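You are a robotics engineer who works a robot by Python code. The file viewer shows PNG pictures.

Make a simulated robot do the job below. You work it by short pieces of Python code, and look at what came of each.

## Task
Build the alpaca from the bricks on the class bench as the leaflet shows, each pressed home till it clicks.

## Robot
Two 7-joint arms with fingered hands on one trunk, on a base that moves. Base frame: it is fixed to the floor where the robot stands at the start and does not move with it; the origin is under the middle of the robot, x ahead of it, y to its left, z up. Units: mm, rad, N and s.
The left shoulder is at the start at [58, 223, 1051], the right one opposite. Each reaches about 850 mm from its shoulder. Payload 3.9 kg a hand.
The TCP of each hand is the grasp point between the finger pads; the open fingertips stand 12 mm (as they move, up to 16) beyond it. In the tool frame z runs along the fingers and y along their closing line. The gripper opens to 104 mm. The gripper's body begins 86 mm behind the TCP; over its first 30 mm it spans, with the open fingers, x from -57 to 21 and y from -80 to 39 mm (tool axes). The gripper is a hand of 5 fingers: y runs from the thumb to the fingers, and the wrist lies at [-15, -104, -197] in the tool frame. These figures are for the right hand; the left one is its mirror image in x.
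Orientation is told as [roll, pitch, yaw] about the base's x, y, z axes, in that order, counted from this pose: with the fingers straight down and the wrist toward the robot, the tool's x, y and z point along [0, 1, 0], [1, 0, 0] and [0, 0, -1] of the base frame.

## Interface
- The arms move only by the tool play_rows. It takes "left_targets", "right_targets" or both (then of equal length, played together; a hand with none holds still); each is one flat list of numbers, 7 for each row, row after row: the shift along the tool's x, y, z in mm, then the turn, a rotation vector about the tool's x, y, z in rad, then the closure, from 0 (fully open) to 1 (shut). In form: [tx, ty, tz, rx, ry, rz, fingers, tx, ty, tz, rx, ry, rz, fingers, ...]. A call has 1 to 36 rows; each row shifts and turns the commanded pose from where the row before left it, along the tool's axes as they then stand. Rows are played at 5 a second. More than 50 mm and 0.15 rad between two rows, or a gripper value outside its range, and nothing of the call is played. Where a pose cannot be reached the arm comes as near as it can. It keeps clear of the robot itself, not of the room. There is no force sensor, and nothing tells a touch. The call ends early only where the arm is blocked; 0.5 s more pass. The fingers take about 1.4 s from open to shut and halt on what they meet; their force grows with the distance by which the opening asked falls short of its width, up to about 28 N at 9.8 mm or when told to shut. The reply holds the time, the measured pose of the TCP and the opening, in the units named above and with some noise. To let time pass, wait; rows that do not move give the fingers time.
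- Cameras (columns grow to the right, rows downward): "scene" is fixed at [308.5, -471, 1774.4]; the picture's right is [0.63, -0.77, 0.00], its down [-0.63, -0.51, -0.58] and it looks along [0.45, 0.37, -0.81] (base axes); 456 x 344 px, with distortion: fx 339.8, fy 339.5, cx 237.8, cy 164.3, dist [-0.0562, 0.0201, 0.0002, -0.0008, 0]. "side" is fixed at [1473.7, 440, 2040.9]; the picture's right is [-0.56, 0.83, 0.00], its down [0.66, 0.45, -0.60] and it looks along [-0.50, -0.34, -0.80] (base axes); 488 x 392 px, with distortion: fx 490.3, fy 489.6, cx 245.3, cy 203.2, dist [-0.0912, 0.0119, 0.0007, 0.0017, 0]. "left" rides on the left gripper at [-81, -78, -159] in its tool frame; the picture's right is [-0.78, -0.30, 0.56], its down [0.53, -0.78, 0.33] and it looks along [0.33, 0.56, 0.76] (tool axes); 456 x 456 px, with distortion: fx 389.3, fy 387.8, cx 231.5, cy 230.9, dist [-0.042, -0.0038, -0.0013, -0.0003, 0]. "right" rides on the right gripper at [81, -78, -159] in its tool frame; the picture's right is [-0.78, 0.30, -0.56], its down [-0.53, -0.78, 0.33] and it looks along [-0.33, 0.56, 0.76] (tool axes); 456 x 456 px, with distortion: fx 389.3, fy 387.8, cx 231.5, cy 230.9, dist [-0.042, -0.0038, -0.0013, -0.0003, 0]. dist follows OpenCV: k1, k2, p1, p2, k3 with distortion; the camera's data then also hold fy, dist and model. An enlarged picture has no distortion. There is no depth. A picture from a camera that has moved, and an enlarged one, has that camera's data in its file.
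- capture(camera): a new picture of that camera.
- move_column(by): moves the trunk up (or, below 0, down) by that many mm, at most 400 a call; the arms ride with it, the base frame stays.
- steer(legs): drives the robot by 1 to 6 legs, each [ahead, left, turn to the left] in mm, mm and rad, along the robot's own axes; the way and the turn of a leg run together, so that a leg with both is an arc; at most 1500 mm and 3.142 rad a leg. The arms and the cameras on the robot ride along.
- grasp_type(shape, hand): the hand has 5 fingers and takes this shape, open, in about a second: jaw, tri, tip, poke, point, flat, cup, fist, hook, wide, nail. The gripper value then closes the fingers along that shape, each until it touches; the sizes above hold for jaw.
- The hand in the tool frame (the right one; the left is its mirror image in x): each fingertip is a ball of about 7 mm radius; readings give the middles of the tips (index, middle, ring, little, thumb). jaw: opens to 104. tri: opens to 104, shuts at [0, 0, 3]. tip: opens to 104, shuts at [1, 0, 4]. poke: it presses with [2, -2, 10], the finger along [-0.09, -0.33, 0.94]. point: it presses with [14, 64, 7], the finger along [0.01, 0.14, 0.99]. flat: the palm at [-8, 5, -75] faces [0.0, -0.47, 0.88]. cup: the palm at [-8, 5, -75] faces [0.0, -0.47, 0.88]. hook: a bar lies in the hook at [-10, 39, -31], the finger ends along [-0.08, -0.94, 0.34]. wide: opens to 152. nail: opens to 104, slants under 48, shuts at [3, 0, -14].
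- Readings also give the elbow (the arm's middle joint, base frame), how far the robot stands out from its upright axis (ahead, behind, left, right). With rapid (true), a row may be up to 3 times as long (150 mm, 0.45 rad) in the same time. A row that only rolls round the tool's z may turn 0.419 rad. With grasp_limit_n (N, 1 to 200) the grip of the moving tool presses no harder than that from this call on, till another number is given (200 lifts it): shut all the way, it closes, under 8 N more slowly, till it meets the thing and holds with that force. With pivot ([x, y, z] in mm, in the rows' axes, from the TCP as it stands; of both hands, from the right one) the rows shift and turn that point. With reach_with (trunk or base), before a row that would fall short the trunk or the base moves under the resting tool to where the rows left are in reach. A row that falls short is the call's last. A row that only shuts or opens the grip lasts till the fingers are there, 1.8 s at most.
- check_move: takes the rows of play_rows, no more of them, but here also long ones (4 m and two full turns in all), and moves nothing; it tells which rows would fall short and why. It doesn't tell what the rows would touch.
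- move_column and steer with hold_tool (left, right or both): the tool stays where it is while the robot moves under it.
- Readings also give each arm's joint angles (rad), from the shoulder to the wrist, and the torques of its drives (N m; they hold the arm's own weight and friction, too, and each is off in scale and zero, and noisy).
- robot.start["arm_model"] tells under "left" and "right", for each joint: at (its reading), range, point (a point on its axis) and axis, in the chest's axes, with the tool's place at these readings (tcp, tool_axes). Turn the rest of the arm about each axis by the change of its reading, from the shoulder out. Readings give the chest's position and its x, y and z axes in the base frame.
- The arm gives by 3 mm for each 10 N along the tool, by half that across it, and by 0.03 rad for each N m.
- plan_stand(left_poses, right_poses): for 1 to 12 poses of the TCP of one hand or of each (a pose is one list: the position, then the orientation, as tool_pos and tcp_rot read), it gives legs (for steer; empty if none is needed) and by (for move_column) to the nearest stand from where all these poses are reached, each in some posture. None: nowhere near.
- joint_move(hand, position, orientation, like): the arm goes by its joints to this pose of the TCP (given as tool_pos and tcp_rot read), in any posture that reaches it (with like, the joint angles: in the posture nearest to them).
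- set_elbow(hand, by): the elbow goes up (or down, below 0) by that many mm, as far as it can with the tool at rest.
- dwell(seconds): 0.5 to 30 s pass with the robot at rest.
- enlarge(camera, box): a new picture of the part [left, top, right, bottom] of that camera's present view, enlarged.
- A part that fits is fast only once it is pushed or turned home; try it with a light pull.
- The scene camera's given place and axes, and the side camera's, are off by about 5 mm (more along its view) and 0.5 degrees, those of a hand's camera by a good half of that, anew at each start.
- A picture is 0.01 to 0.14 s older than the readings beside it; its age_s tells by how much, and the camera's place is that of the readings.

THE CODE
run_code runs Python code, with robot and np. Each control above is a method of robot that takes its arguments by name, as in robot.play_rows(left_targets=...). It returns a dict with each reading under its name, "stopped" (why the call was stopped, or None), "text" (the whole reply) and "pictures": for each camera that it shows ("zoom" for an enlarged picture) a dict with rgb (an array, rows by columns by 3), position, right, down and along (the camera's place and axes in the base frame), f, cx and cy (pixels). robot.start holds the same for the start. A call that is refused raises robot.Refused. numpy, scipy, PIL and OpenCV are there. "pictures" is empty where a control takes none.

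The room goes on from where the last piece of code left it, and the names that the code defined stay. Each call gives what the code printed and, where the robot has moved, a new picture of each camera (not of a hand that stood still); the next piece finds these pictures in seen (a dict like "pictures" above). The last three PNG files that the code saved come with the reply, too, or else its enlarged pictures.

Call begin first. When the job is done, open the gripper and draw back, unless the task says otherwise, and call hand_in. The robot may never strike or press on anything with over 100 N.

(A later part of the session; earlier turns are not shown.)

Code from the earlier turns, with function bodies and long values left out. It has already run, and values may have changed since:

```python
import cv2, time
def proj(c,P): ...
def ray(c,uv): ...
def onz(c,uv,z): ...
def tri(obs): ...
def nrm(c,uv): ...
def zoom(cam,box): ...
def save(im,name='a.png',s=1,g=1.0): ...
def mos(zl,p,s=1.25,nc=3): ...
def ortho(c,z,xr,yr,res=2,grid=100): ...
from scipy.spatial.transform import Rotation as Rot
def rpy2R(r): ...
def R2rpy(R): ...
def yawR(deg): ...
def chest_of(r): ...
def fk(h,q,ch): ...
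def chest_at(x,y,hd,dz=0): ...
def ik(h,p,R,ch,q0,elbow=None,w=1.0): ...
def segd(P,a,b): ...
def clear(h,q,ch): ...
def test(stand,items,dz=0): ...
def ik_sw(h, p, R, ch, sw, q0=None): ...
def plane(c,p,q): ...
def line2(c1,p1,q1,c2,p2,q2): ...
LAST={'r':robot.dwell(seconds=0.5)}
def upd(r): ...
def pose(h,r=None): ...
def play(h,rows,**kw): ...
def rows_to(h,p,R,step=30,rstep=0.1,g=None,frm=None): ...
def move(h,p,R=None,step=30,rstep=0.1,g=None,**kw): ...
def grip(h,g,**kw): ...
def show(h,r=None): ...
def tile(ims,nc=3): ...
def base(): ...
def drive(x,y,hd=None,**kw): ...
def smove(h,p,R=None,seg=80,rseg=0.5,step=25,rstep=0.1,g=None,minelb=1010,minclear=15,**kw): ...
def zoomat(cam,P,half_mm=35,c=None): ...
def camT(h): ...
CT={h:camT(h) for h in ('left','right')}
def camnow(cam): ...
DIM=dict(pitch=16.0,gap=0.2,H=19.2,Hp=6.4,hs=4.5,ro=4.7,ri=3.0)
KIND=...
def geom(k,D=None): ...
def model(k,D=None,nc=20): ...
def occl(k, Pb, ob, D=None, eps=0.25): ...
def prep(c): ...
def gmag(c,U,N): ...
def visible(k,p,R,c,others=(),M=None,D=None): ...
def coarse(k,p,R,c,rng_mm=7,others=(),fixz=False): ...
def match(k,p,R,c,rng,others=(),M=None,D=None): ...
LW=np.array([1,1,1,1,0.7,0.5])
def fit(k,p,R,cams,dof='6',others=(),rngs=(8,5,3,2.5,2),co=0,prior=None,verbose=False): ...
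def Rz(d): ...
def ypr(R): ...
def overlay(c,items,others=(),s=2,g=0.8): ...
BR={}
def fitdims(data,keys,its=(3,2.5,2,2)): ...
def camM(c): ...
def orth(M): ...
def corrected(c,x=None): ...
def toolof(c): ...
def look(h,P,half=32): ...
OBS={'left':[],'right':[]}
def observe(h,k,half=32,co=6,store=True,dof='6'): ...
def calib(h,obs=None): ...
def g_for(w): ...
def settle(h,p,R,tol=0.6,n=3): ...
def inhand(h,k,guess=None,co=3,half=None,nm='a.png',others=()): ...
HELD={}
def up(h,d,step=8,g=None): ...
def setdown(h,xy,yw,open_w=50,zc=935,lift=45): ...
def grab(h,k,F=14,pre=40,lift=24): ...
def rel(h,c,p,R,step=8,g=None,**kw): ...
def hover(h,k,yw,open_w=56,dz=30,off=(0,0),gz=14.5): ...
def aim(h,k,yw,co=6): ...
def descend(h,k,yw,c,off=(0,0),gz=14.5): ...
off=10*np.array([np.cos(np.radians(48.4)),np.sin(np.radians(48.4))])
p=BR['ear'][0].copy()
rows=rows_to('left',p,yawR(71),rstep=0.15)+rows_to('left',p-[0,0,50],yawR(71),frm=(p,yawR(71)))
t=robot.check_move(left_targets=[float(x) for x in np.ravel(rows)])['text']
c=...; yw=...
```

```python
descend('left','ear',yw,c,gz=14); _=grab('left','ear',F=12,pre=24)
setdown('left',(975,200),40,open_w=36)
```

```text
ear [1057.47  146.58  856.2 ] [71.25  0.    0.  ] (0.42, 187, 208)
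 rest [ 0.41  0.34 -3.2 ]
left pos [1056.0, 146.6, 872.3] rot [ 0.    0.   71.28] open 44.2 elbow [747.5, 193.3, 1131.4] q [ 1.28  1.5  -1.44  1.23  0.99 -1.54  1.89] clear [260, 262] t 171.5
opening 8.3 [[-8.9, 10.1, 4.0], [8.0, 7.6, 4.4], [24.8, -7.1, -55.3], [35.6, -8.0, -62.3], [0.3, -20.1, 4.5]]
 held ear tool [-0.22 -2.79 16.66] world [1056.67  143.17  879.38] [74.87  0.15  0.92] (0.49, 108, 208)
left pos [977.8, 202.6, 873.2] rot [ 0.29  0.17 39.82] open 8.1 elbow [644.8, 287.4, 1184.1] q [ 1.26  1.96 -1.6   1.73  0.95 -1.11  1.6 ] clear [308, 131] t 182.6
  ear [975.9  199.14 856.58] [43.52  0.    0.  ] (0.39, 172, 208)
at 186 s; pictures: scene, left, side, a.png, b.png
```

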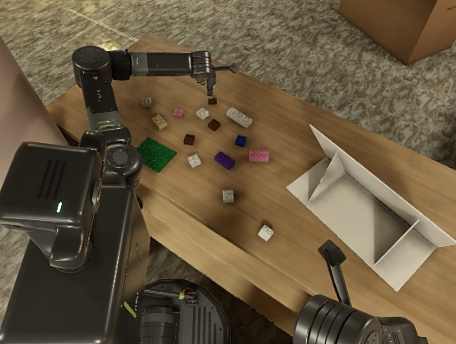

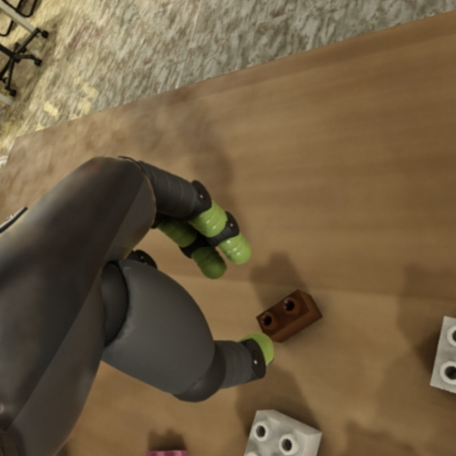

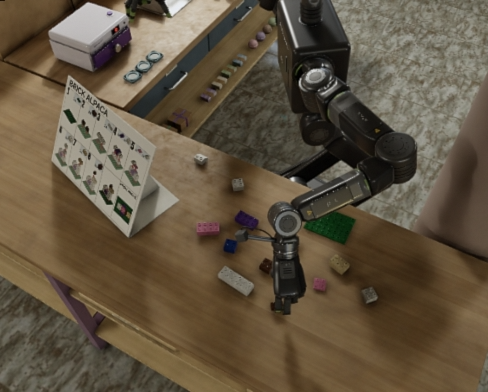

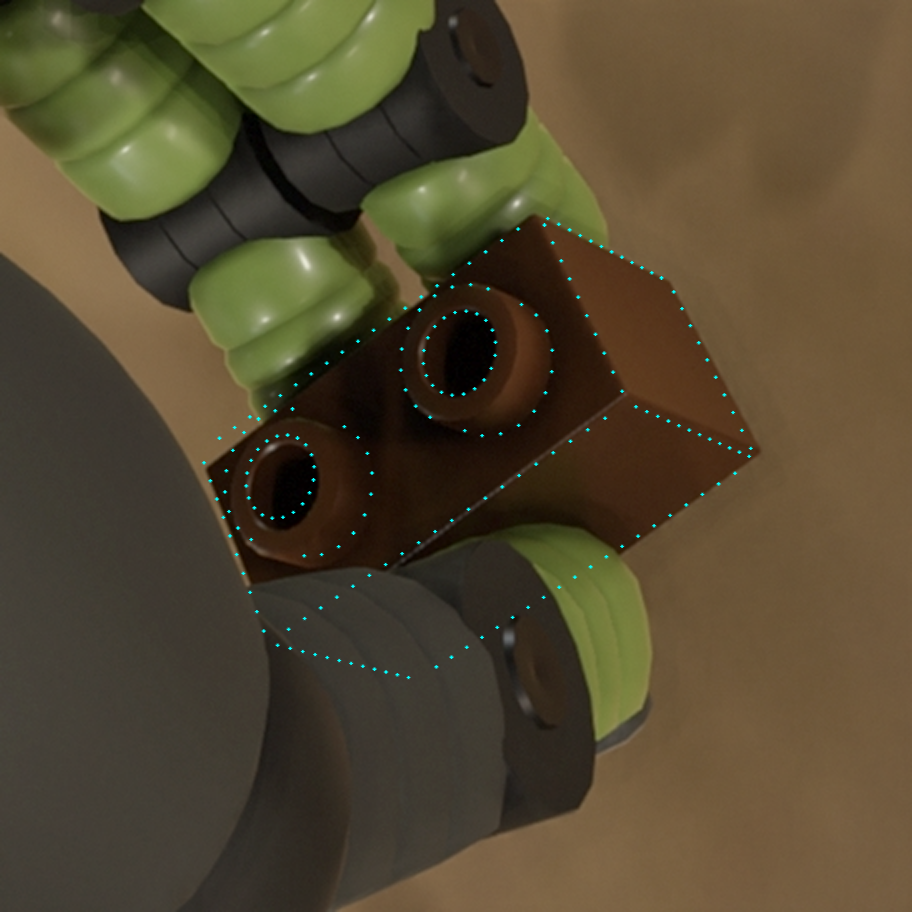

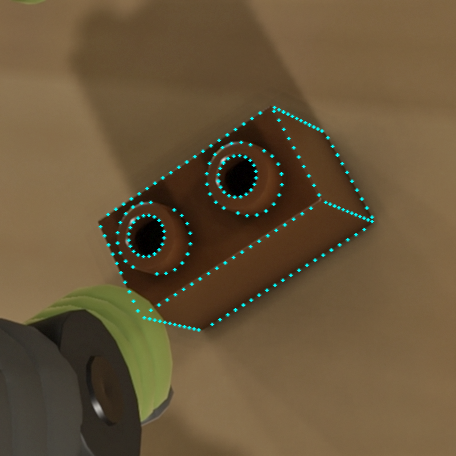

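```python
up('left',90,20); smove('left',[960,60,1040],yawR(-10)); show('left')
drive(-90,-130); show('left'); show('right')
ch=chest_of(LAST['r']); q0=np.array(LAST['r']['left_joint angles'])
qH=np.array([-0.35,0.22,0,0.95,0,0,0])
for t in np.linspace(0,1,9):
    q=q0+(qH-q0)*t; p,R,pts=fk('left',q,ch); print(p,pts[5],pts[3],clear('left',q,ch))
```

```text
left pos [961.3, 58.6, 1040.0] rot [ -0.34  -0.34 -10.31] open 38.4 elbow [637.4, 292.7, 1182.5] q [ 1.38  1.97 -1.12  1.89  1.35 -1.21  0.66] clear [217, 124] t 190.4
base [ -89.5 -124.9] -48.87329992465922
left pos [584.4, 50.8, 1040.7] rot [ -0.34  -0.34 -10.37] open 38.4 elbow [260.7, 284.0, 1182.2] q [ 1.38  1.97 -1.12  1.89  1.35 -1.21  0.66] clear [374, 58] t 193.3
right pos [126.0, -590.1, 1184.6] rot [  0.     0.11 -48.87] open 102.4 elbow [-202.7, -609.1, 1237.0] q [ 1.93  0.65 -1.18  1.76 -1.81  1.79 -2.11] clear [640, 803] t 193.3
[ 583.36   50.28 1041.72] [ 481.68   85.64 1237.87] [ 260.77  285.2  1181.44] [374, 58]
[ 645.99  -24.   1028.24] [ 523.84   19.53 1210.57] [ 321.02  241.77 1174.73] [279, 89]
[ 683.43 -102.26  982.45] [ 553.36  -40.17 1153.58] [ 363.71  195.68 1138.8 ] [213, 133]
[ 695.03 -165.8   906.74] [ 566.26  -84.61 1070.71] [ 381.56  155.39 1080.32] [140, 173]
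[ 680.96 -201.22  806.19] [ 557.92 -107.24  967.71] [ 370.35  126.94 1009.91] [115, 201]
[ 638.37 -200.96  688.02] [ 522.47 -103.83  852.92] [329.58 112.94 940.15] [185, 218]
[ 560.5  -162.97  563.66] [453.67 -73.06 738.49] [262.7  112.27 883.37] [321, 225]
[439.9  -91.19 450.84] [347.3  -17.84 640.85] [176.61 120.53 849.47] [491, 241]
[273.97   3.14 372.21] [204.43  53.12 578.91] [ 80.61 131.04 844.26] [679, 275]
at 193 s; pictures: scene, right, left, side
```

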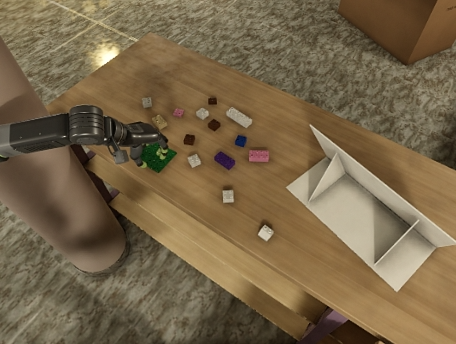

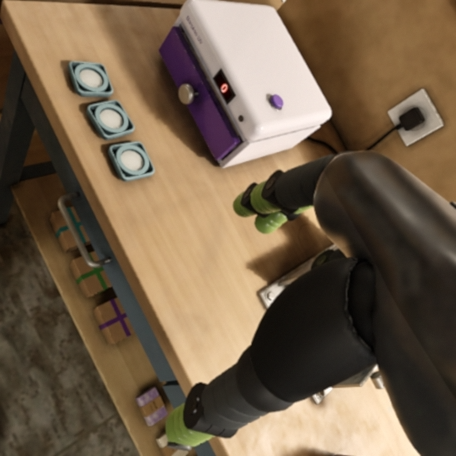

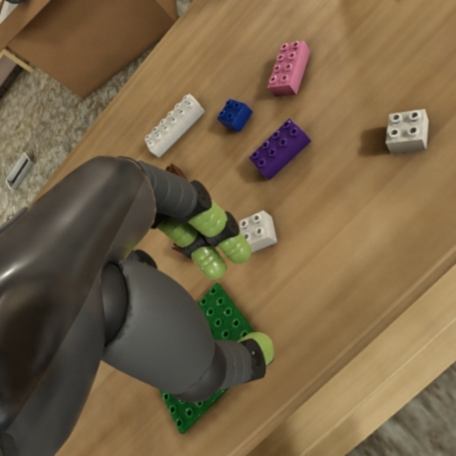

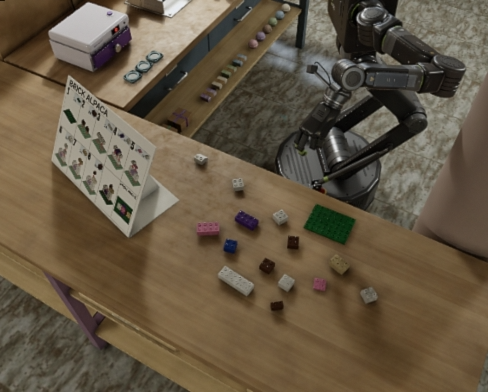

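```python
drive(-310,-135); show('left')
ch=chest_of(LAST['r']); q0=np.array(LAST['r']['left_joint angles'])
def jmove(h,q):
    p,R,pts=fk(h,q,chest_of(LAST['r']))
    r=upd(robot.joint_move(hand=h,position=[float(x) for x in p],orientation=[float(x) for x in R2rpy(R)],like=[float(x) for x in q])); show(h); return r
for t in (0.25,0.5,0.75,1.0):
    r=jmove('left',q0+(qH-q0)*t)
    if r['stopped']: break
print(r['stands out'])
```

```text
base [-308.7 -135.1] -48.35763790904148
left pos [365.0, 42.8, 1040.6] rot [ -0.4   -0.46 -10.2 ] open 38.4 elbow [39.9, 271.9, 1179.9] q [ 1.38  1.97 -1.12  1.89  1.35 -1.21  0.66] clear [546, 197] t 195.6
left pos [462.9, -111.0, 980.7] rot [ 10.66 -11.75 -33.92] open 38.4 elbow [142.4, 188.3, 1140.3] q [ 1.05  1.55 -0.94  1.67  1.02 -0.9   0.5 ] clear [385, 195] t 197.8
left pos [461.8, -208.4, 799.9] rot [ 13.29 -14.67 -48.47] open 38.4 elbow [149.7, 119.4, 1007.3] q [ 0.52  1.11 -0.57  1.43  0.67 -0.61  0.35] clear [332, 252] t 200.0
left pos [337.9, -170.4, 558.0] rot [ 12.66  -9.63 -52.2 ] open 38.4 elbow [44.5, 103.5, 883.3] q [ 0.08  0.67 -0.3   1.19  0.33 -0.29  0.19] clear [510, 319] t 201.9
left pos [51.6, -4.9, 369.4] rot [ 11.69   6.65 -52.31] open 38.4 elbow [-141.2, 121.6, 842.6] q [-0.35  0.22  0.    0.96 -0.02 -0.01  0.02] clear [862, 413] t 204.3
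[564.0, 390.0, 401.0, 479.0]
at 204 s; pictures: scene, right, left, side
```

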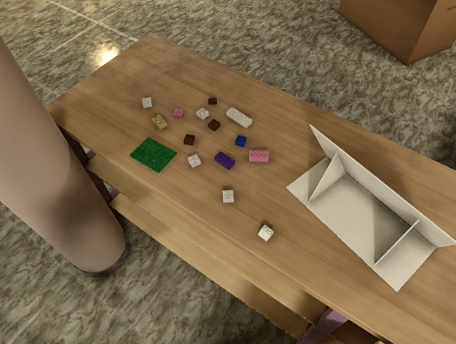

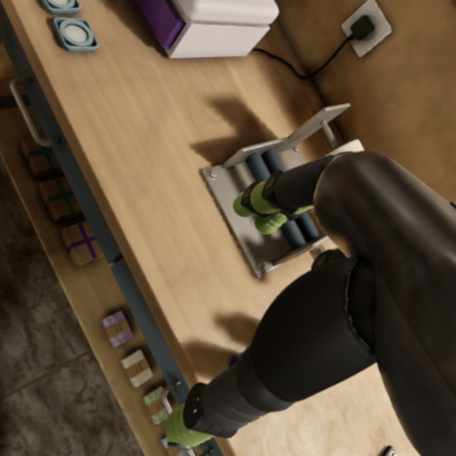

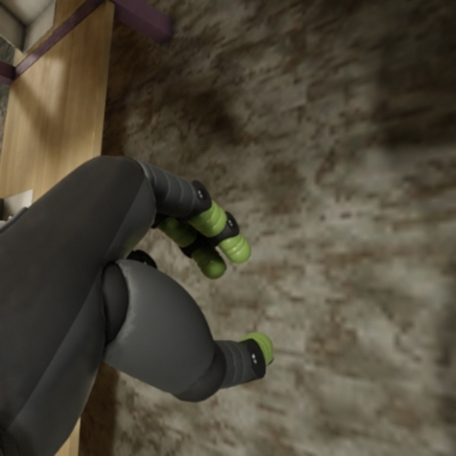

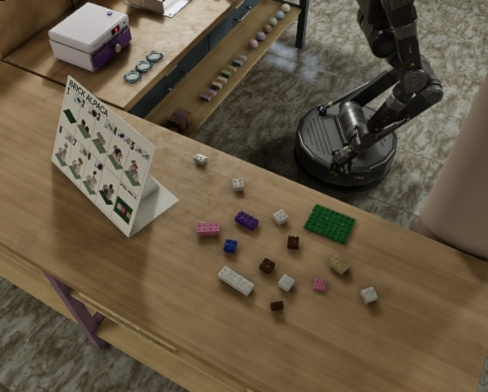

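```python
grip('left',0.85)
qH=np.array([-0.6,0.13,0,1.0,0,0,0]); jmove('left',qH); print(LAST['r']['stands out'],LAST['r']['chest position'],LAST['r']['chest axes'])
def chest_to(x,y,hd,r=None):
    r=r or LAST['r']; c,Rc=chest_of(r); b_=np.array(r['robot x, y, heading']); Rr=Rz(hd-np.degrees(b_[2]))
    return Rr@(c-[b_[0],b_[1],0])+[x,y,0],Rr@Rc
items=[('plate0',(665,189,880),6.5),('plate5',(660,157,995),6.5),('ear-place',(660,157,995),96.5),('bA',(785,135,872),27),('bB',(890,114,872),0),('long',(975,70,872),-2),('wA',(698,-114,872),44),('wB',(730,59,872),-22),('wB',(730,59,872),68),('wC',(815,385,872),53),('wD',(904,184,872),-2),('purple',(795,-17,872),90),('purple',(795,-17,872),0),('slope',(674,-277,872),91),('tan',(776,275,872),-11),('pink',(856,260,868),24),('ear',(976,199,872),43)]
seedR=np.array([1.2,1.1,-1.2,1.6,-2.0,1.3,-1.8])
def testR(stand,items,sw=10):
    ch=chest_to(*stand); print('left',clear('left',qH,ch),'shoulder',fk('right',seedR,ch)[2][1])
    for nm,p,yw in items:
        e,q=ik_sw('right',np.array(p,float),yawR(yw),ch,sw,seedR)[0]; print(nm,yw,round(e,1),q,fk('right',q,ch)[2][3].round(),clear('right',q,ch))
testR((200,40,35),items)
```

```text
left pos [-112.8, 84.1, 364.0] rot [  6.47  17.53 -51.22] open 16.8 elbow [-213.7, 154.3, 873.7] q [-0.61  0.12  0.01  1.   -0.03  0.01  0.01] clear [968, 435] t 207.4
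[564.0, 390.0, 342.0, 479.0] [-316.8, -127.6, 1144.9] [[0.6598, -0.7488, -0.0628], [0.7503, 0.6611, 0.0001], [0.0415, -0.0472, 0.998]]
left [863, 181] shoulder [ 350.48 -128.71 1142.85]
plate0 6.5 0.0 [ 1.68  0.6  -1.84  2.03 -2.25  1.59 -1.15] [ 678. -108. 1150.] [189, 143]
plate5 6.5 0.0 [ 1.93  0.71 -1.74  2.15 -1.97  1.69 -1.25] [ 670. -150. 1217.] [195, 169]
ear-place 96.5 38.1 [ 2.04  1.   -1.9   2.1  -1.57  0.85 -2.95] [ 650. -244. 1213.] [189, 242]
bA 27 0.0 [ 1.66  0.94 -1.84  1.86 -2.27  1.07 -1.84] [ 666. -218. 1143.] [161, 273]
bB 0 0.0 [ 1.63  0.81 -1.8   1.46 -2.21  1.2  -1.68] [ 675. -175. 1137.] [162, 349]
long -2 0.0 [ 1.59  0.78 -1.76  1.11 -2.1   1.05 -1.95] [ 676. -166. 1130.] [157, 444]
wA 44 0.0 [ 1.54  1.88 -1.78  2.28 -1.98  0.71 -2.76] [ 464. -437. 1146.] [125, 457]
wB -22 0.0 [ 1.67  0.9  -1.87  2.07 -2.21  1.7  -0.94] [ 669. -206. 1146.] [161, 286]
wB 68 0.0 [ 1.72  1.3  -1.92  2.01 -1.8   0.69 -2.92] [ 615. -323. 1145.] [183, 382]
wC 53 0.0 [ 1.58  0.19 -1.77  0.81 -1.71  0.78 -2.73] [ 642.   20. 1123.] [297, 162]
wD -2 0.0 [ 1.61  0.57 -1.78  1.18 -2.16  1.21 -1.7 ] [ 677.  -98. 1131.] [193, 322]
purple 90 87.4 [ 2.17  1.3  -2.52  2.   -2.02  0.5  -2.95] [ 606. -331. 1180.] [176, 430]
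purple 0 0.0 [ 1.72  1.27 -1.92  2.05 -2.35  1.27 -1.56] [ 620. -317. 1145.] [158, 383]
slope 91 33.6 [-0.01  2.2  -1.15  1.78 -2.81 -0.89 -2.5 ] [ 524. -343. 1320.] [104, 457]
tan -11 0.0 [ 1.62  0.31 -1.79  1.31 -2.15  1.52 -1.27] [ 658.  -16. 1134.] [260, 167]
pink 24 0.0 [ 1.6   0.51 -1.78  1.23 -2.11  1.   -2.  ] [ 674.  -77. 1130.] [207, 238]
ear 43 13.9 [ 1.57  0.54 -1.77  0.77 -1.59  0.71 -2.95] [ 675.  -87. 1122.] [201, 372]
at 207 s; pictures: scene, left, side
```

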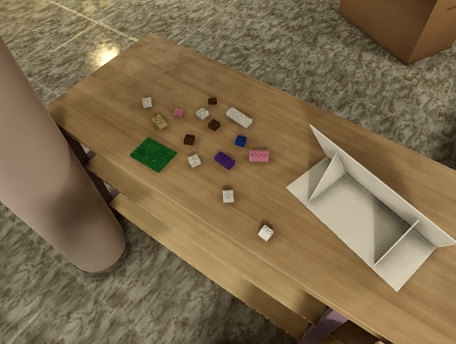

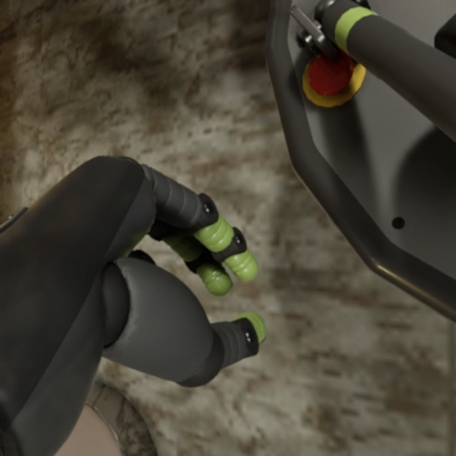

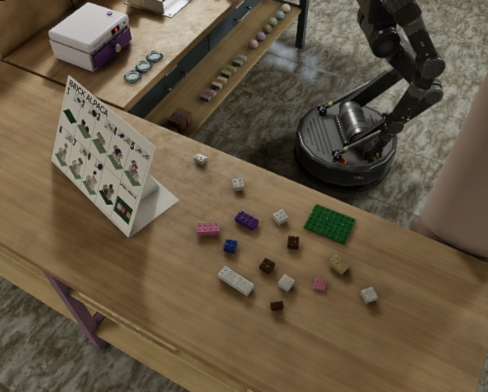

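```python
seedR=np.array([1.6,0.7,-1.7,1.9,1.0,-1.4,1.5])
testR((180,30,35),items)
drive(base()[0],base()[1],25)
q0=np.array(LAST['r']['right_joint angles']); q1=q0.copy(); q1[4]+=np.pi; q1[5]*=-1; q1[6]+=np.pi
ch=chest_of(LAST['r'])
for t in np.linspace(0,1,7):
    q=q0+(q1-q0)*t; p,R,pts=fk('right',q,ch); print(p,p+R@CT['right'][0],pts[5],clear('right',q,ch))
print(ch[0])
```

```text
left [874, 202] shoulder [ 330.48 -138.72 1142.85]
plate0 6.5 0.0 [ 1.67  0.6  -1.84  1.95  0.89 -1.55  1.94] [ 658. -116. 1149.] [202, 143]
plate5 6.5 0.0 [ 1.93  0.71 -1.75  2.07  1.15 -1.65  1.83] [ 650. -157. 1215.] [209, 169]
ear-place 96.5 0.0 [ 2.01  0.97 -1.9   1.86  1.94 -0.87 -0.29] [ 634. -243. 1211.] [203, 256]
bA 27 0.0 [ 1.65  0.9  -1.83  1.76  0.91 -1.04  1.25] [ 650. -216. 1142.] [178, 273]
bB 0 0.0 [ 1.62  0.75 -1.79  1.34  0.96 -1.17  1.4 ] [ 657. -168. 1135.] [181, 349]
long -2 0.0 [ 1.58  0.7  -1.75  0.95  1.09 -1.01  1.1 ] [ 658. -150. 1126.] [174, 444]
wA 44 0.0 [ 1.52  1.81 -1.75  2.22  1.17 -0.71  0.4 ] [ 466. -438. 1146.] [125, 468]
wB -22 0.0 [ 1.67  0.88 -1.86  1.98  0.94 -1.67  2.15] [ 651. -208. 1145.] [178, 286]
wB 68 0.0 [ 1.7   1.25 -1.89  1.93  1.4  -0.68  0.16] [ 605. -319. 1144.] [188, 382]
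wC 53 0.0 [ 1.56  0.09 -1.76  0.57  1.57 -0.77  0.22] [ 605.   39. 1116.] [336, 162]
wD -2 0.0 [ 1.6   0.51 -1.77  1.03  1.01 -1.17  1.36] [ 654.  -87. 1128.] [218, 322]
purple 90 0.0 [ 1.63  1.28 -1.8   1.52  2.12 -0.9  -0.97] [ 599. -328. 1138.] [94, 468]
purple 0 0.0 [ 1.7   1.23 -1.89  1.97  0.82 -1.24  1.55] [ 608. -314. 1145.] [158, 383]
slope 91 0.0 [ 1.61  2.   -1.79  1.73  2.21 -1.19 -1.47] [ 407. -458. 1142.] [102, 468]
tan -11 0.0 [ 1.61  0.28 -1.78  1.19  0.99 -1.48  1.81] [ 634.  -14. 1131.] [279, 167]
pink 24 0.0 [ 1.59  0.45 -1.77  1.09  1.08 -0.97  1.05] [ 651.  -69. 1127.] [231, 238]
ear 43 4.5 [ 1.55  0.24 -2.19  0.14  2.42 -0.78 -0.38] [ 629.   -8. 1105.] [267, 378]
base [-305.4 -136.1] 23.835044277442247
[ 195.73  -70.43 1185.7 ] [  91.27  -28.2  1344.54] [ 106.25 -126.55 1382.79] [657, 434]
[  72.21   50.15 1250.07] [  92.73  -30.17 1426.28] [ 106.24 -126.55 1382.8 ] [669, 374]
[  20.99   78.75 1407.07] [ 157.45  -55.36 1443.43] [ 106.25 -126.56 1382.82] [669, 376]
[ 113.4    55.91 1511.9 ] [ 188.37  -59.17 1373.83] [ 106.26 -126.57 1382.83] [669, 364]
[ 243.66   30.95 1462.33] [ 136.62  -46.53 1319.28] [ 106.27 -126.57 1382.84] [669, 347]
[ 276.45   -0.69 1310.67] [  85.98  -34.32 1333.4 ] [ 106.29 -126.57 1382.83] [657, 364]
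[ 195.75  -70.42 1185.71] [  91.28  -28.2  1344.55] [ 106.3  -126.56 1382.83] [657, 434]
[-319.2 -141.2 1143.9]
at 211 s; pictures: scene, right, left, side
```

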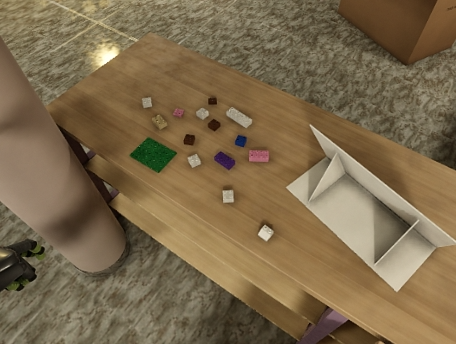

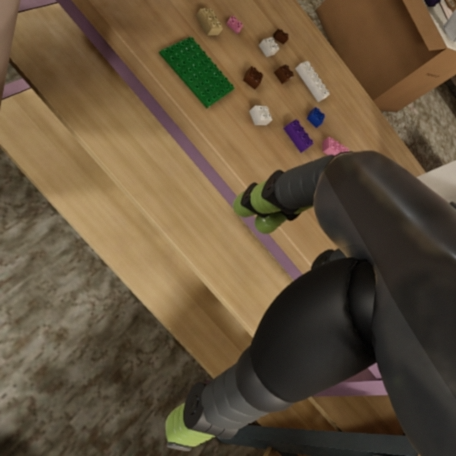

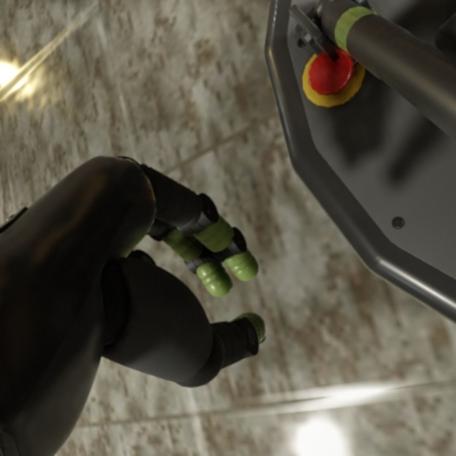

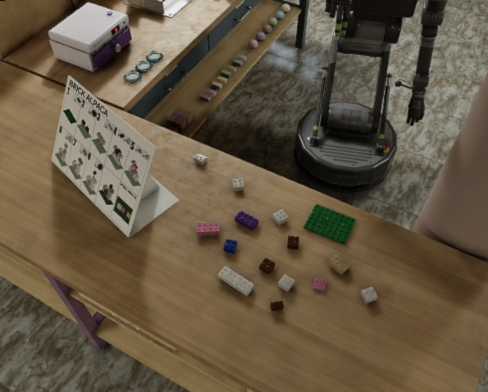

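```python
for t in (0.2,0.4,0.6,0.8,1.0):
    r=jmove('right',q0+(q1-q0)*t)
    if r['stopped']: break
def drive_check(x,y,hd):
    b_=base(); r=LAST['r']; worst=[1e9,1e9]
    for t in np.linspace(0,1,12):
        for ch in (chest_to(b_[0]+(x-b_[0])*t,b_[1]+(y-b_[1])*t,np.degrees(b_[2])),chest_to(x,y,np.degrees(b_[2])+(hd-np.degrees(b_[2]))*t)):
            for h in ('left','right'): worst=np.minimum(worst,clear(h,r[h+'_joint angles'],ch))
    return worst
print(drive_check(185,30,35))
```

```text
right pos [50.8, 63.5, 1277.6] rot [64.63 22.69 36.78] open 102.4 elbow [109.4, -398.5, 1251.8] q [ 2.06  0.67 -1.34  1.75 -1.07  0.98 -1.54] clear [681, 373] t 213.2
right pos [45.2, 71.4, 1462.7] rot [158.02  39.13  90.47] open 102.4 elbow [119.3, -387.8, 1231.7] q [ 1.92  0.64 -1.16  1.76 -0.59  0.36 -0.83] clear [668, 377] t 214.8
right pos [196.0, 38.5, 1504.4] rot [-127.25   -6.3   122.33] open 102.4 elbow [115.1, -391.5, 1239.0] q [ 1.97  0.65 -1.21  1.76  0.03 -0.36 -0.16] clear [673, 354] t 216.5
right pos [278.6, 7.2, 1349.1] rot [-47.96 -41.42  75.92] open 102.4 elbow [57.1, -421.0, 1335.4] q [ 2.44  0.67 -1.84  1.75  0.8  -0.79  0.78] clear [675, 359] t 218.9
right pos [195.2, -70.2, 1186.4] rot [-0.06  0.11 24.12] open 102.4 elbow [118.5, -389.7, 1236.6] q [ 1.96  0.64 -1.19  1.75  1.35 -1.79  1.04] clear [659, 436] t 221.1
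[225. 164.]
at 221 s; pictures: scene, side
```

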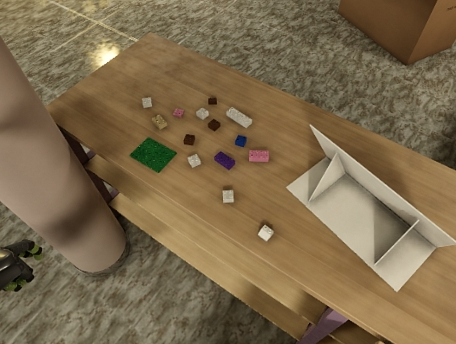

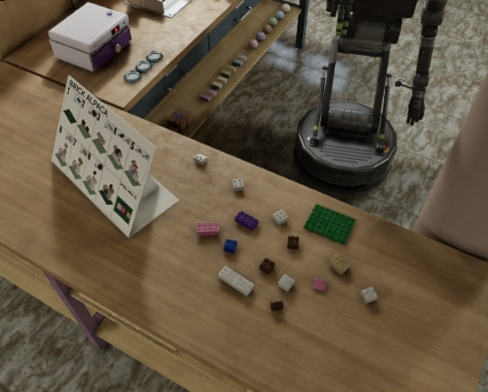

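```python
drive(185,30,35); show('right'); show('left')
smove('right',[670,150,1050],yawR(15),g=0.0); show('right')
smove('right',[650,175,935],yawR(6.5)); show('right'); upd(robot.dwell(seconds=0.5))
p,R,c=observe('right','plate',half=85,co=7)
save(overlay(c,[('plate',p,R)],s=3),'a.png')
```

```text
base [171.3  28.9] 34.95042550298022
right pos [654.9, 189.4, 1186.1] rot [ 0.06  0.06 35.18] open 102.4 elbow [640.8, -138.4, 1234.0] q [ 1.96  0.64 -1.19  1.75  1.35 -1.79  1.03] clear [232, 174] t 225.0
left pos [-23.1, 244.7, 363.5] rot [ 6.42 17.53 32.54] open 16.8 elbow [-107.2, 150.8, 874.0] q [-0.61  0.12  0.01  1.03 -0.03 -0.01  0.02] clear [879, 210] t 225.0
right pos [669.9, 149.3, 1047.6] rot [ 0.11 -0.11 15.13] open 102.4 elbow [650.8, -176.5, 1175.1] q [ 1.73  0.79 -1.36  2.05  1.1  -1.78  1.49] clear [193, 189] t 227.7
right pos [653.0, 177.3, 935.8] rot [-0.23 -0.17  6.47] open 102.4 elbow [652.2, -137.2, 1122.0] q [ 1.54  0.66 -1.5   2.02  0.88 -1.78  1.78] clear [198, 149] t 229.9
  plate [667.36 187.21 862.05] [97.07  0.54  0.14] (0.28, 2114, 2417)
at 230 s; pictures: scene, right, left, side, a.png
```

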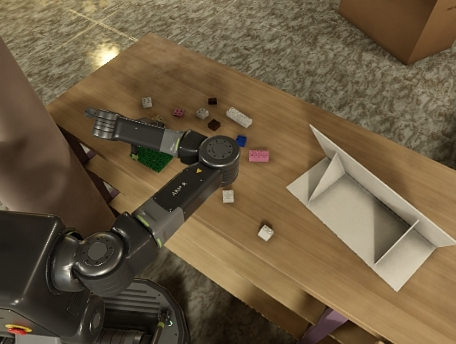

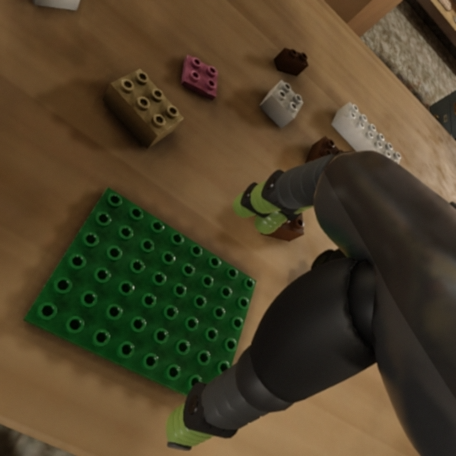

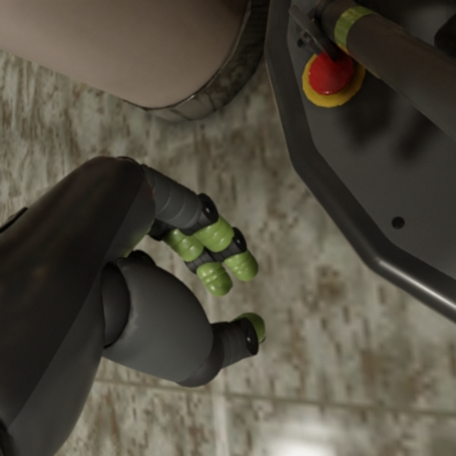

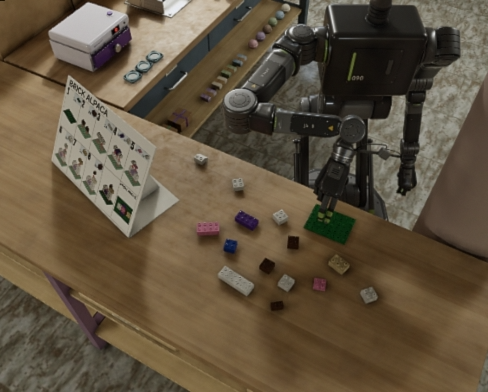

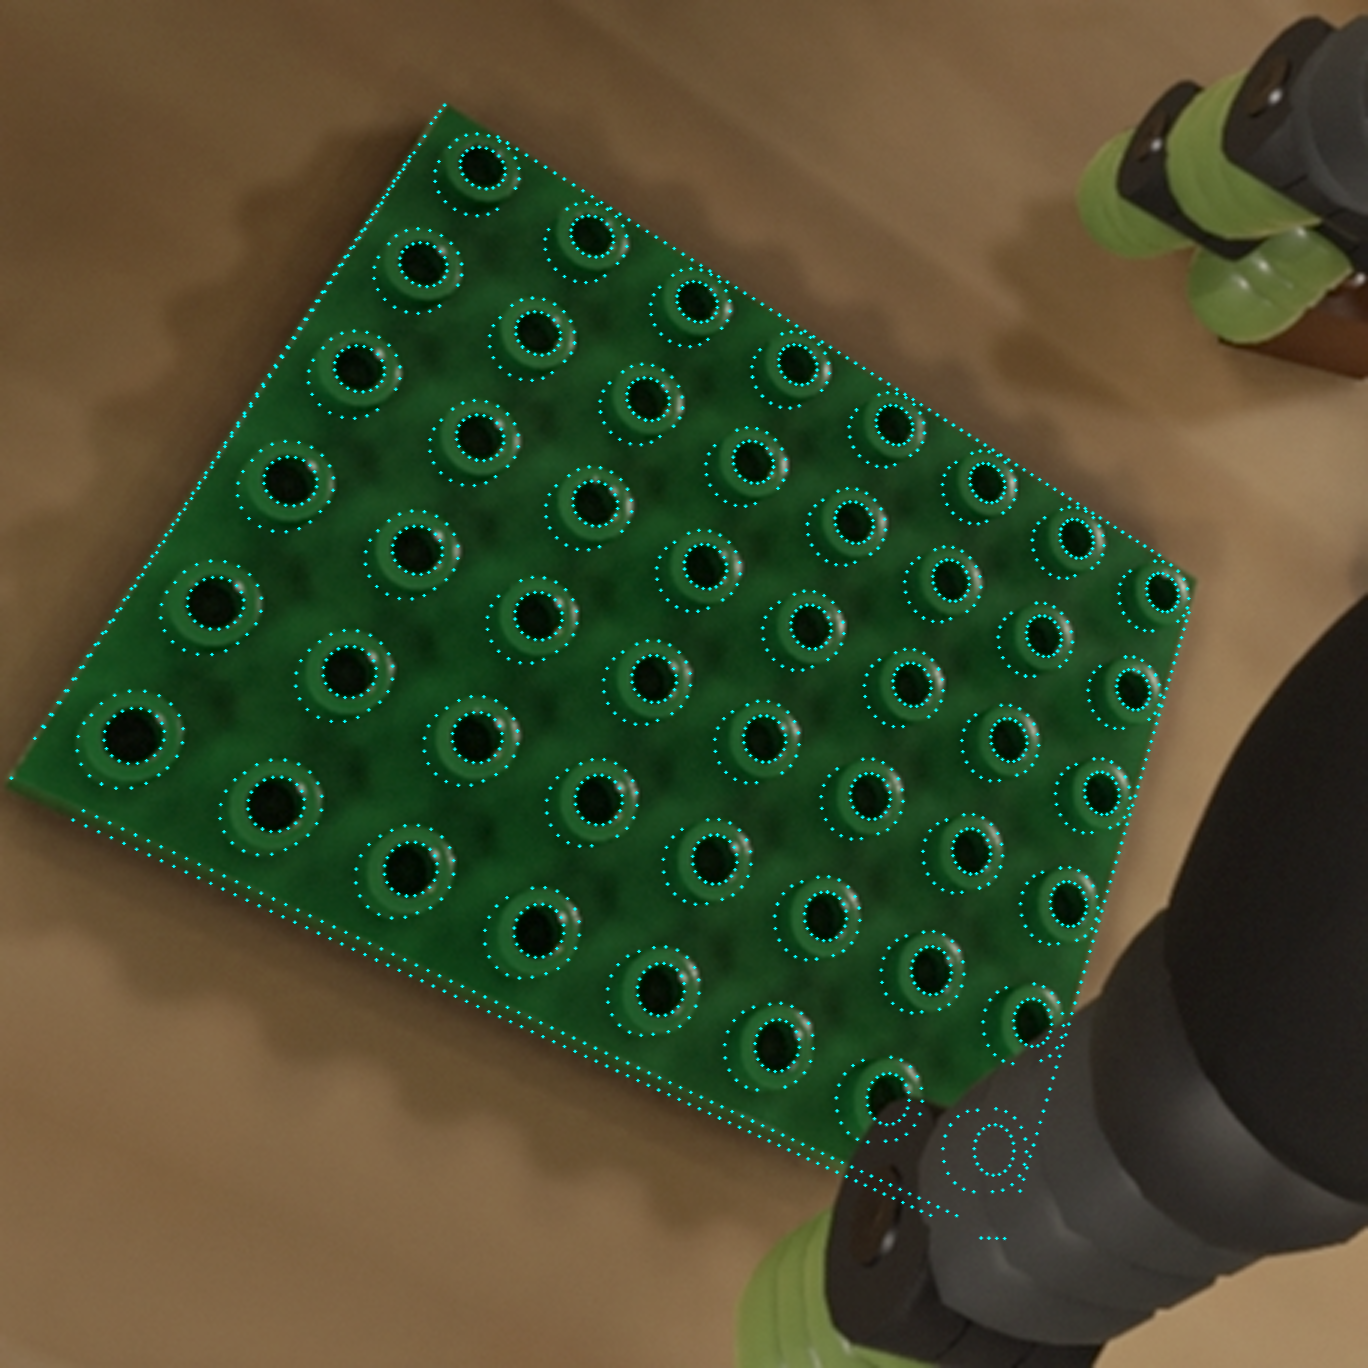

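```python
BR['plate']=(p,Rz(ypr(R)[0]))
for P,e in (([660,165,930],(0,0,30)),([680,160,935],(0,0,60)),([690,170,930],(0,0,90)),([680,150,940],(18,0,50)),([670,170,940],(-18,0,30)),([670,160,945],(0,-22,20)),([670,160,945],(0,12,45)),([650,150,980],(0,0,20)),([665,160,925],(0,0,0))):
    smove('right',P,rpy2R(np.radians(e))); upd(robot.dwell(seconds=0.6))
    print(LAST['r']['right_elbow'],np.array(LAST['r']['right_joint angles']))
    observe('right','plate',half=85,co=7)
calib('right')
```

```text
[648.7, -197.1, 1126.3] [ 1.53  0.84 -1.52  2.11  0.87 -1.45  1.39]
  plate [664.92 189.66 861.41] [97.06  0.33  0.2 ] (0.31, 2094, 2341)
[633.8, -241.7, 1132.0] [ 1.55  0.99 -1.52  2.    1.13 -1.03  0.68]
  plate [665.24 188.31 861.11] [97.08  0.14 -0.2 ] (0.27, 2116, 2358)
[640.5, -230.3, 1123.9] [ 1.51  0.95 -1.47  1.76  1.61 -0.95 -0.18]
  plate [665.82 188.12 862.05] [97.07  0.09 -0.39] (0.25, 2194, 2423)
[622.8, -275.5, 1125.0] [ 1.46  1.1  -1.46  1.97  1.3  -0.87  0.78]
  plate [666.21 188.02 861.14] [97.31 -0.1  -0.26] (0.29, 2103, 2435)
[653.6, -127.1, 1156.9] [ 1.67  0.64 -1.67  1.99  0.89 -1.67  1.32]
  plate [666.11 188.08 861.88] [96.89  0.61  0.14] (0.27, 2138, 2364)
[650.2, -181.9, 1127.3] [ 1.57  0.8  -1.71  2.28  0.41 -1.66  1.76]
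  plate [663.58 188.05 862.42] [96.98  0.39  0.2 ] (0.29, 1897, 2146)
[647.9, -194.9, 1154.9] [ 1.67  0.84 -1.58  1.89  1.26 -1.31  0.92]
  plate [665.82 187.67 860.89] [97.16  0.4   0.01] (0.32, 2108, 2376)
[646.0, -187.2, 1171.9] [ 1.73  0.82 -1.59  2.16  1.   -1.59  1.58]
  plate [665.25 188.12 861.24] [97.19  0.32  0.14] (0.31, 2104, 2357)
[653.1, -140.9, 1147.3] [ 1.64  0.68 -1.66  2.01  0.94 -1.73  1.92]
  plate [665.5  188.88 862.42] [97.06  0.47  0.24] (0.3, 2039, 2348)
   plate [ 1.78 -1.12  0.32] [-0.19 -0.1  -0.01]
   plate [-0.65  1.38 -0.26] [ 0.05  0.15 -0.02]
   plate [-0.41  0.19 -0.51] [ 0.24 -0.02 -0.01]
   plate [0.07 0.01 0.41] [ 0.17 -0.06 -0.02]
   plate [ 0.38  0.02 -0.53] [ 0.45 -0.07  0.17]
   plate [ 0.67 -0.25  0.33] [-0.2   0.   -0.12]
   plate [-1.76  0.05  0.82] [0.03 0.1  0.04]
   plate [ 0.16 -0.62 -0.75] [-0.05  0.01  0.01]
   plate [-0.19  0.14 -0.32] [0.06 0.02 0.11]
   plate [-0.06  0.51  0.75] [-0.16 -0.03 -0.03]
corr [ 0.34  1.04  0.61  0.5  -0.28  1.48] sd [0.67 0.68 0.84 0.45 0.29 0.55] tool [-1.03 -0.37  0.61]
plate [665.79 188.36 861.03] [96.87  0.    0.  ]
at 255 s; pictures: scene, right, side, 344_zoom.png, 347_zoom.png, 350_zoom.png
```

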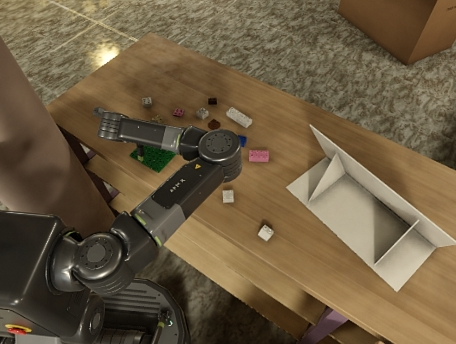

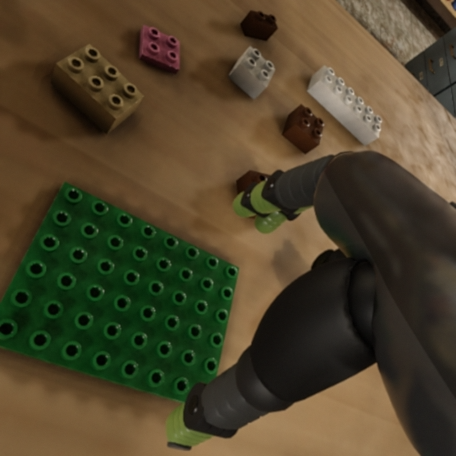

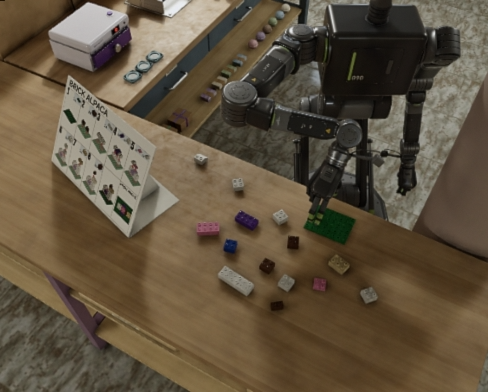

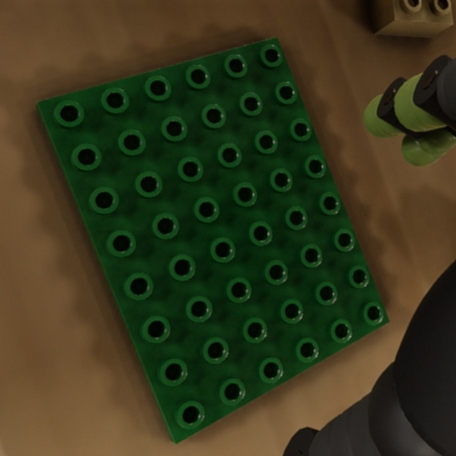

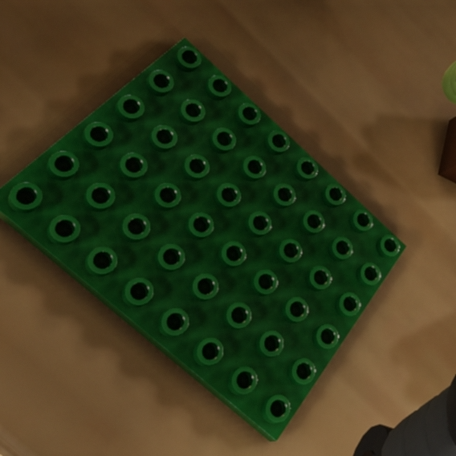

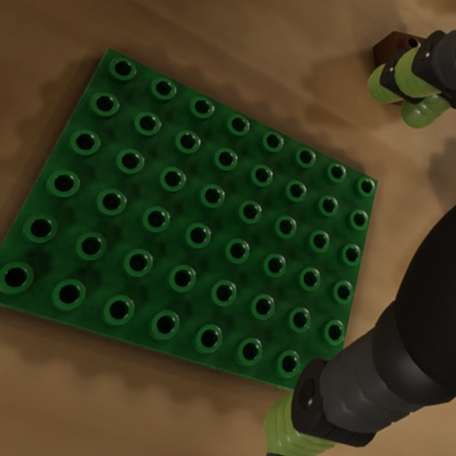

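```python
ZT=861.0
for k in BR:
    if k!='plate': BR[k]=(np.array([BR[k][0][0],BR[k][0][1],ZT]),BR[k][1])
_MC={}
def modelc(k):
    key=(KIND[k],tuple(sorted(DIM.items())))
    if key not in _MC: _MC[key]=model(k)
    return _MC[key]
def fitA(parts,p,R,cams,dof='6',others=(),rngs=(6,4,2.5,2,2),bias=True,ref=None):
    # parts: (kind, offset, rotation) in the assembly frame; returns assembly pose
    if isinstance(cams,dict): cams=[cams]
    p=np.array(p,float);free={'6':[0,1,2,3,4,5],'4':[0,1,2,5],'3':[0,1,5],'t':[0,1,2]}[dof]
    hc=np.array(ref if ref is not None else parts[-1][1]+[0,0,geom(parts[-1][0])[2]*0.7],float)
    for rng in rngs:
        ws=[(k,p+R@o,R@Ro) for k,o,Ro in parts];E=[];tot=0;cols={}
        for ci,c in enumerate(cams):
            for n,(k,pw,Rw) in enumerate(ws):
                M=modelc(k);i,Q,N,w,nv=match(k,pw,Rw,c,rng,[x for m,x in enumerate(ws) if m!=n]+list(others),M);tot+=nv
                if len(i)==0: continue
                P,T,L=M[0][i],M[1][i],M[2][i];W=P@Rw.T+pw;U=proj(c,W)
                rad=np.stack([T[:,1],-T[:,0],0*T[:,0]],1);ctr=np.array([0,0,geom(k)[2]/2])
                ow=np.where((L>=3)[:,None],rad,(P-ctr)-((P-ctr)*T).sum(1)[:,None]*T);ow/=np.linalg.norm(ow,axis=1)[:,None]
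                sg=np.sign(((proj(c,W+0.1*ow@Rw.T)-U)*N).sum(1))
                # silhouette test for box edges
                ob=Rw.T@(c['position']-pw);dv=ob-P;dv/=np.linalg.norm(dv,axis=1)[:,None]
                a,b_,H,_,_=geom(k);face=np.stack([np.where(abs(abs(P[:,0])-a)<1e-6,np.sign(P[:,0]),0),np.where(abs(abs(P[:,1])-b_)<1e-6,np.sign(P[:,1]),0),np.where(abs(P[:,2]-H)<1e-6,1,0)-np.where(abs(P[:,2])<1e-6,1,0)],1)
                inner=(L<3)&((face*dv>0).sum(1)==2)
                cl=np.where(L>=3,L-2,0);ww=w*LW[L]*np.where(inner,0.3,1);sg=np.where(inner,0,sg)
                idx=np.array([cols.setdefault((ci,n,int(x)),len(cols)) for x in cl])
                E.append((c,P@parts[n][2].T+parts[n][1],Q,N,np.sqrt(ww),sg,idx))
        nb=len(cols) if bias else 0
        def app(x):
            y=np.zeros(6);y[free]=x[:len(free)];R2=Rot.from_rotvec(y[3:]/30).as_matrix()@R
            return p+R@hc-R2@hc+y[:3],R2
        def res(x):
            p2,R2=app(x);return np.concatenate([((proj(c,P@R2.T+p2)-Q)*N).sum(1) for c,P,Q,N,w,sg,idx in E])
        x=np.zeros(len(free));r0=res(x);J=np.stack([(res(np.eye(len(free))[j]*0.01)-r0)/0.01 for j in range(len(free))],1)
        w0=np.concatenate([e[4] for e in E])
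        if nb:
            Bm=np.zeros((len(r0),nb));Bm[np.arange(len(r0)),np.concatenate([e[6] for e in E])]=np.concatenate([e[5] for e in E]);J=np.hstack([J,Bm])
        reg=np.diag([1e-4]*len(free)+[1.0 if rng<3 else 30]*nb);x=np.zeros(J.shape[1]);fs=max(rng/5,0.45)
        for it in range(12):
            rr=r0+J@x;ww=w0**2/(1+(rr/fs)**2)**(1 if it<4 else 1.5);A=J.T@(J*ww[:,None])+reg;x=-np.linalg.solve(A,J.T@(ww*r0))
        p,R=app(x);rr=r0+J@x
    sd=np.sqrt(np.diag(np.linalg.inv(A)))[:3]*0.5
    return p,R,(round(float(np.median(abs(rr))),2),int((abs(rr)<1).sum()),tot,round(float(np.linalg.norm(sd)),2))
I3=np.eye(3);O3=np.zeros(3)
def fit1(k,p,R,cams,dof='6',others=(),co=0,yaws=(0,),**kw):
    best=None;c=cams if isinstance(cams,dict) else cams[0]
    for y in yaws:
        R1=Rz(y)@R;p1=coarse(k,p,R1,c,co,others) if co else p
        o=fitA([(k,O3,I3)],p1,R1,cams,'4' if dof=='6' else dof,others,rngs=(8,5,3),bias=False)
        if best is None or o[2][1]>best[2][1]: best=o
    return fitA([(k,O3,I3)],best[0],best[1],cams,dof,others,rngs=(4,2.5,2,2),**kw)
t0=time.time()
for k,c,pc,Rc in OBS['left']:
    c=corrected(c);p=c['position']+camM(c)@pc;R=camM(c)@Rc
    a_=fit1(k,p,R,c,bias=False);b_=fit1(k,p,R,c);print(k,a_[0],a_[2],'|',b_[0],ypr(b_[1]),b_[2])
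print(time.time()-t0)
```

```text
bB [1130.28  -97.61  855.92] (0.33, 272, 321, 0.13) | [1129.92  -97.87  856.55] [84.03 -0.03 -0.02] (0.23, 278, 321, 0.2)
wD [1054.37 -135.72  857.57] (0.18, 303, 326, 0.09) | [1054.4  -135.65  857.29] [123.1    0.32   0.08] (0.17, 312, 326, 0.15)
bB [1129.41  -98.9   856.62] (0.25, 266, 323, 0.12) | [1129.2   -98.95  856.95] [84.02  0.05 -0.28] (0.22, 267, 323, 0.22)
wD [1053.16 -136.54  858.  ] (0.24, 282, 322, 0.1) | [1053.24 -136.57  857.73] [123.15  -0.15   0.04] (0.2, 283, 323, 0.17)
wD [1054.14 -135.47  856.97] (0.17, 283, 322, 0.1) | [1054.22 -135.53  856.8 ] [123.28   0.28   0.03] (0.16, 296, 322, 0.2)
bB [1128.95  -97.44  857.89] (0.37, 209, 291, 0.22) | [1128.76  -97.65  857.93] [84.08 -0.11  0.42] (0.23, 219, 289, 0.25)
wD [1053.89 -135.53  857.66] (0.18, 293, 322, 0.1) | [1054.   -135.61  857.34] [123.25   0.15   0.12] (0.16, 294, 322, 0.2)
bB [1129.5   -97.85  856.27] (0.38, 245, 322, 0.12) | [1129.08  -98.24  857.72] [83.91  0.19 -0.52] (0.21, 267, 322, 0.2)
wD [1053.36 -135.42  858.56] (0.2, 120, 127, 0.25) | [1053.25 -135.49  858.32] [123.16  -0.59  -0.12] (0.14, 123, 128, 0.32)
1.3842408657073975
at 255 s; pictures: none, as the robot has not moved
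```

```python
def observe(h,k,half=32,co=6,store=False,dof='6',yaws=(0,)):
    p,R=BR[k];c=look(h,p+[0,0,geom(k)[2]*0.7],half)
    p,R,q=fit1(k,p,R,c,dof,co=co,yaws=yaws); print(' ',k,p,ypr(R),q)
    return p,R,c
def inhand(h,k,co=4,nm='a.png',others=(),yaws=(0,-4,4,-8,8),half=None):
    pt,Rt=pose(h);p,R=HELD[h][1:];p,R=pt+Rt@p,Rt@R
    c=look(h,p+[0,0,geom(k)[2]*0.7],half or max(30,geom(k)[0]+12))
    pt,Rt=toolof(c);p,R=HELD[h][1:];p,R=pt+Rt@p,Rt@R
    p,R,q=fit1(k,p,R,c,'6',co=co,others=others,yaws=yaws)
    HELD[h]=(k,Rt.T@(p-pt),Rt.T@R)
    print(' held',k,'tool',HELD[h][1],'world',p,ypr(R),q)
    if nm: save(overlay(c,[(k,p,R)],s=2),nm)
    return p,R,c
SLOT={'bA':(-32,6.4,0),'bB':(32,6.4,0),'long':(0,25.6,0),'purple':(0,44.8,90),'slope':(32,64,180),'pink':(0,64,0),'tan':(-40,102.4,0),'ear':(-24,121.6,0)}
PARTS=[('plate',O3,I3)]
H_='right'
smove(H_,[760,135,930],yawR(20))
yw,c=hover(H_,'bA',27,gz=17.5); descend(H_,'bA',yw,c,gz=17.5)
c=look(H_,BR['bA'][0]+[0,0,12],45); save(c['rgb'],'b.png',1.5,0.8)
_=grab(H_,'bA',F=200); show(H_)
```

```text
bA [785.91 135.37 862.14] [117.79   0.     0.  ] (0.23, 245, 320, 0.18)
  bA [784.17 133.77 861.72] [117.71   0.     0.  ] (0.21, 252, 319, 0.17)
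 rest [ 0.85  0.08 -4.11]
right pos [786.3, 134.4, 879.6] rot [-0.17  0.11 28.13] open 54.9 elbow [640.7, -219.7, 1131.5] q [ 1.56  0.92 -1.7   1.74  0.9  -1.07  1.16] clear [184, 275] t 260.7
opening 22.1 [[9.2, 18.3, 4.1], [-8.0, 19.0, 3.5], [-25.5, -7.1, -60.3], [-35.9, -7.5, -67.0], [-2.0, -20.4, 3.1]]
 held bA tool [-1.8   0.1  17.58] world [786.18 133.31 885.74] [120.8    2.08  -0.27] (0.28, 222, 320, 0.18)
right pos [785.6, 134.4, 903.9] rot [-0.17  0.   28.13] open 21.5 elbow [641.0, -219.8, 1140.9] q [ 1.59  0.92 -1.68  1.75  0.95 -1.11  1.12] clear [184, 275] t 264.1
at 264 s; pictures: scene, right, side, b.png, a.png
```

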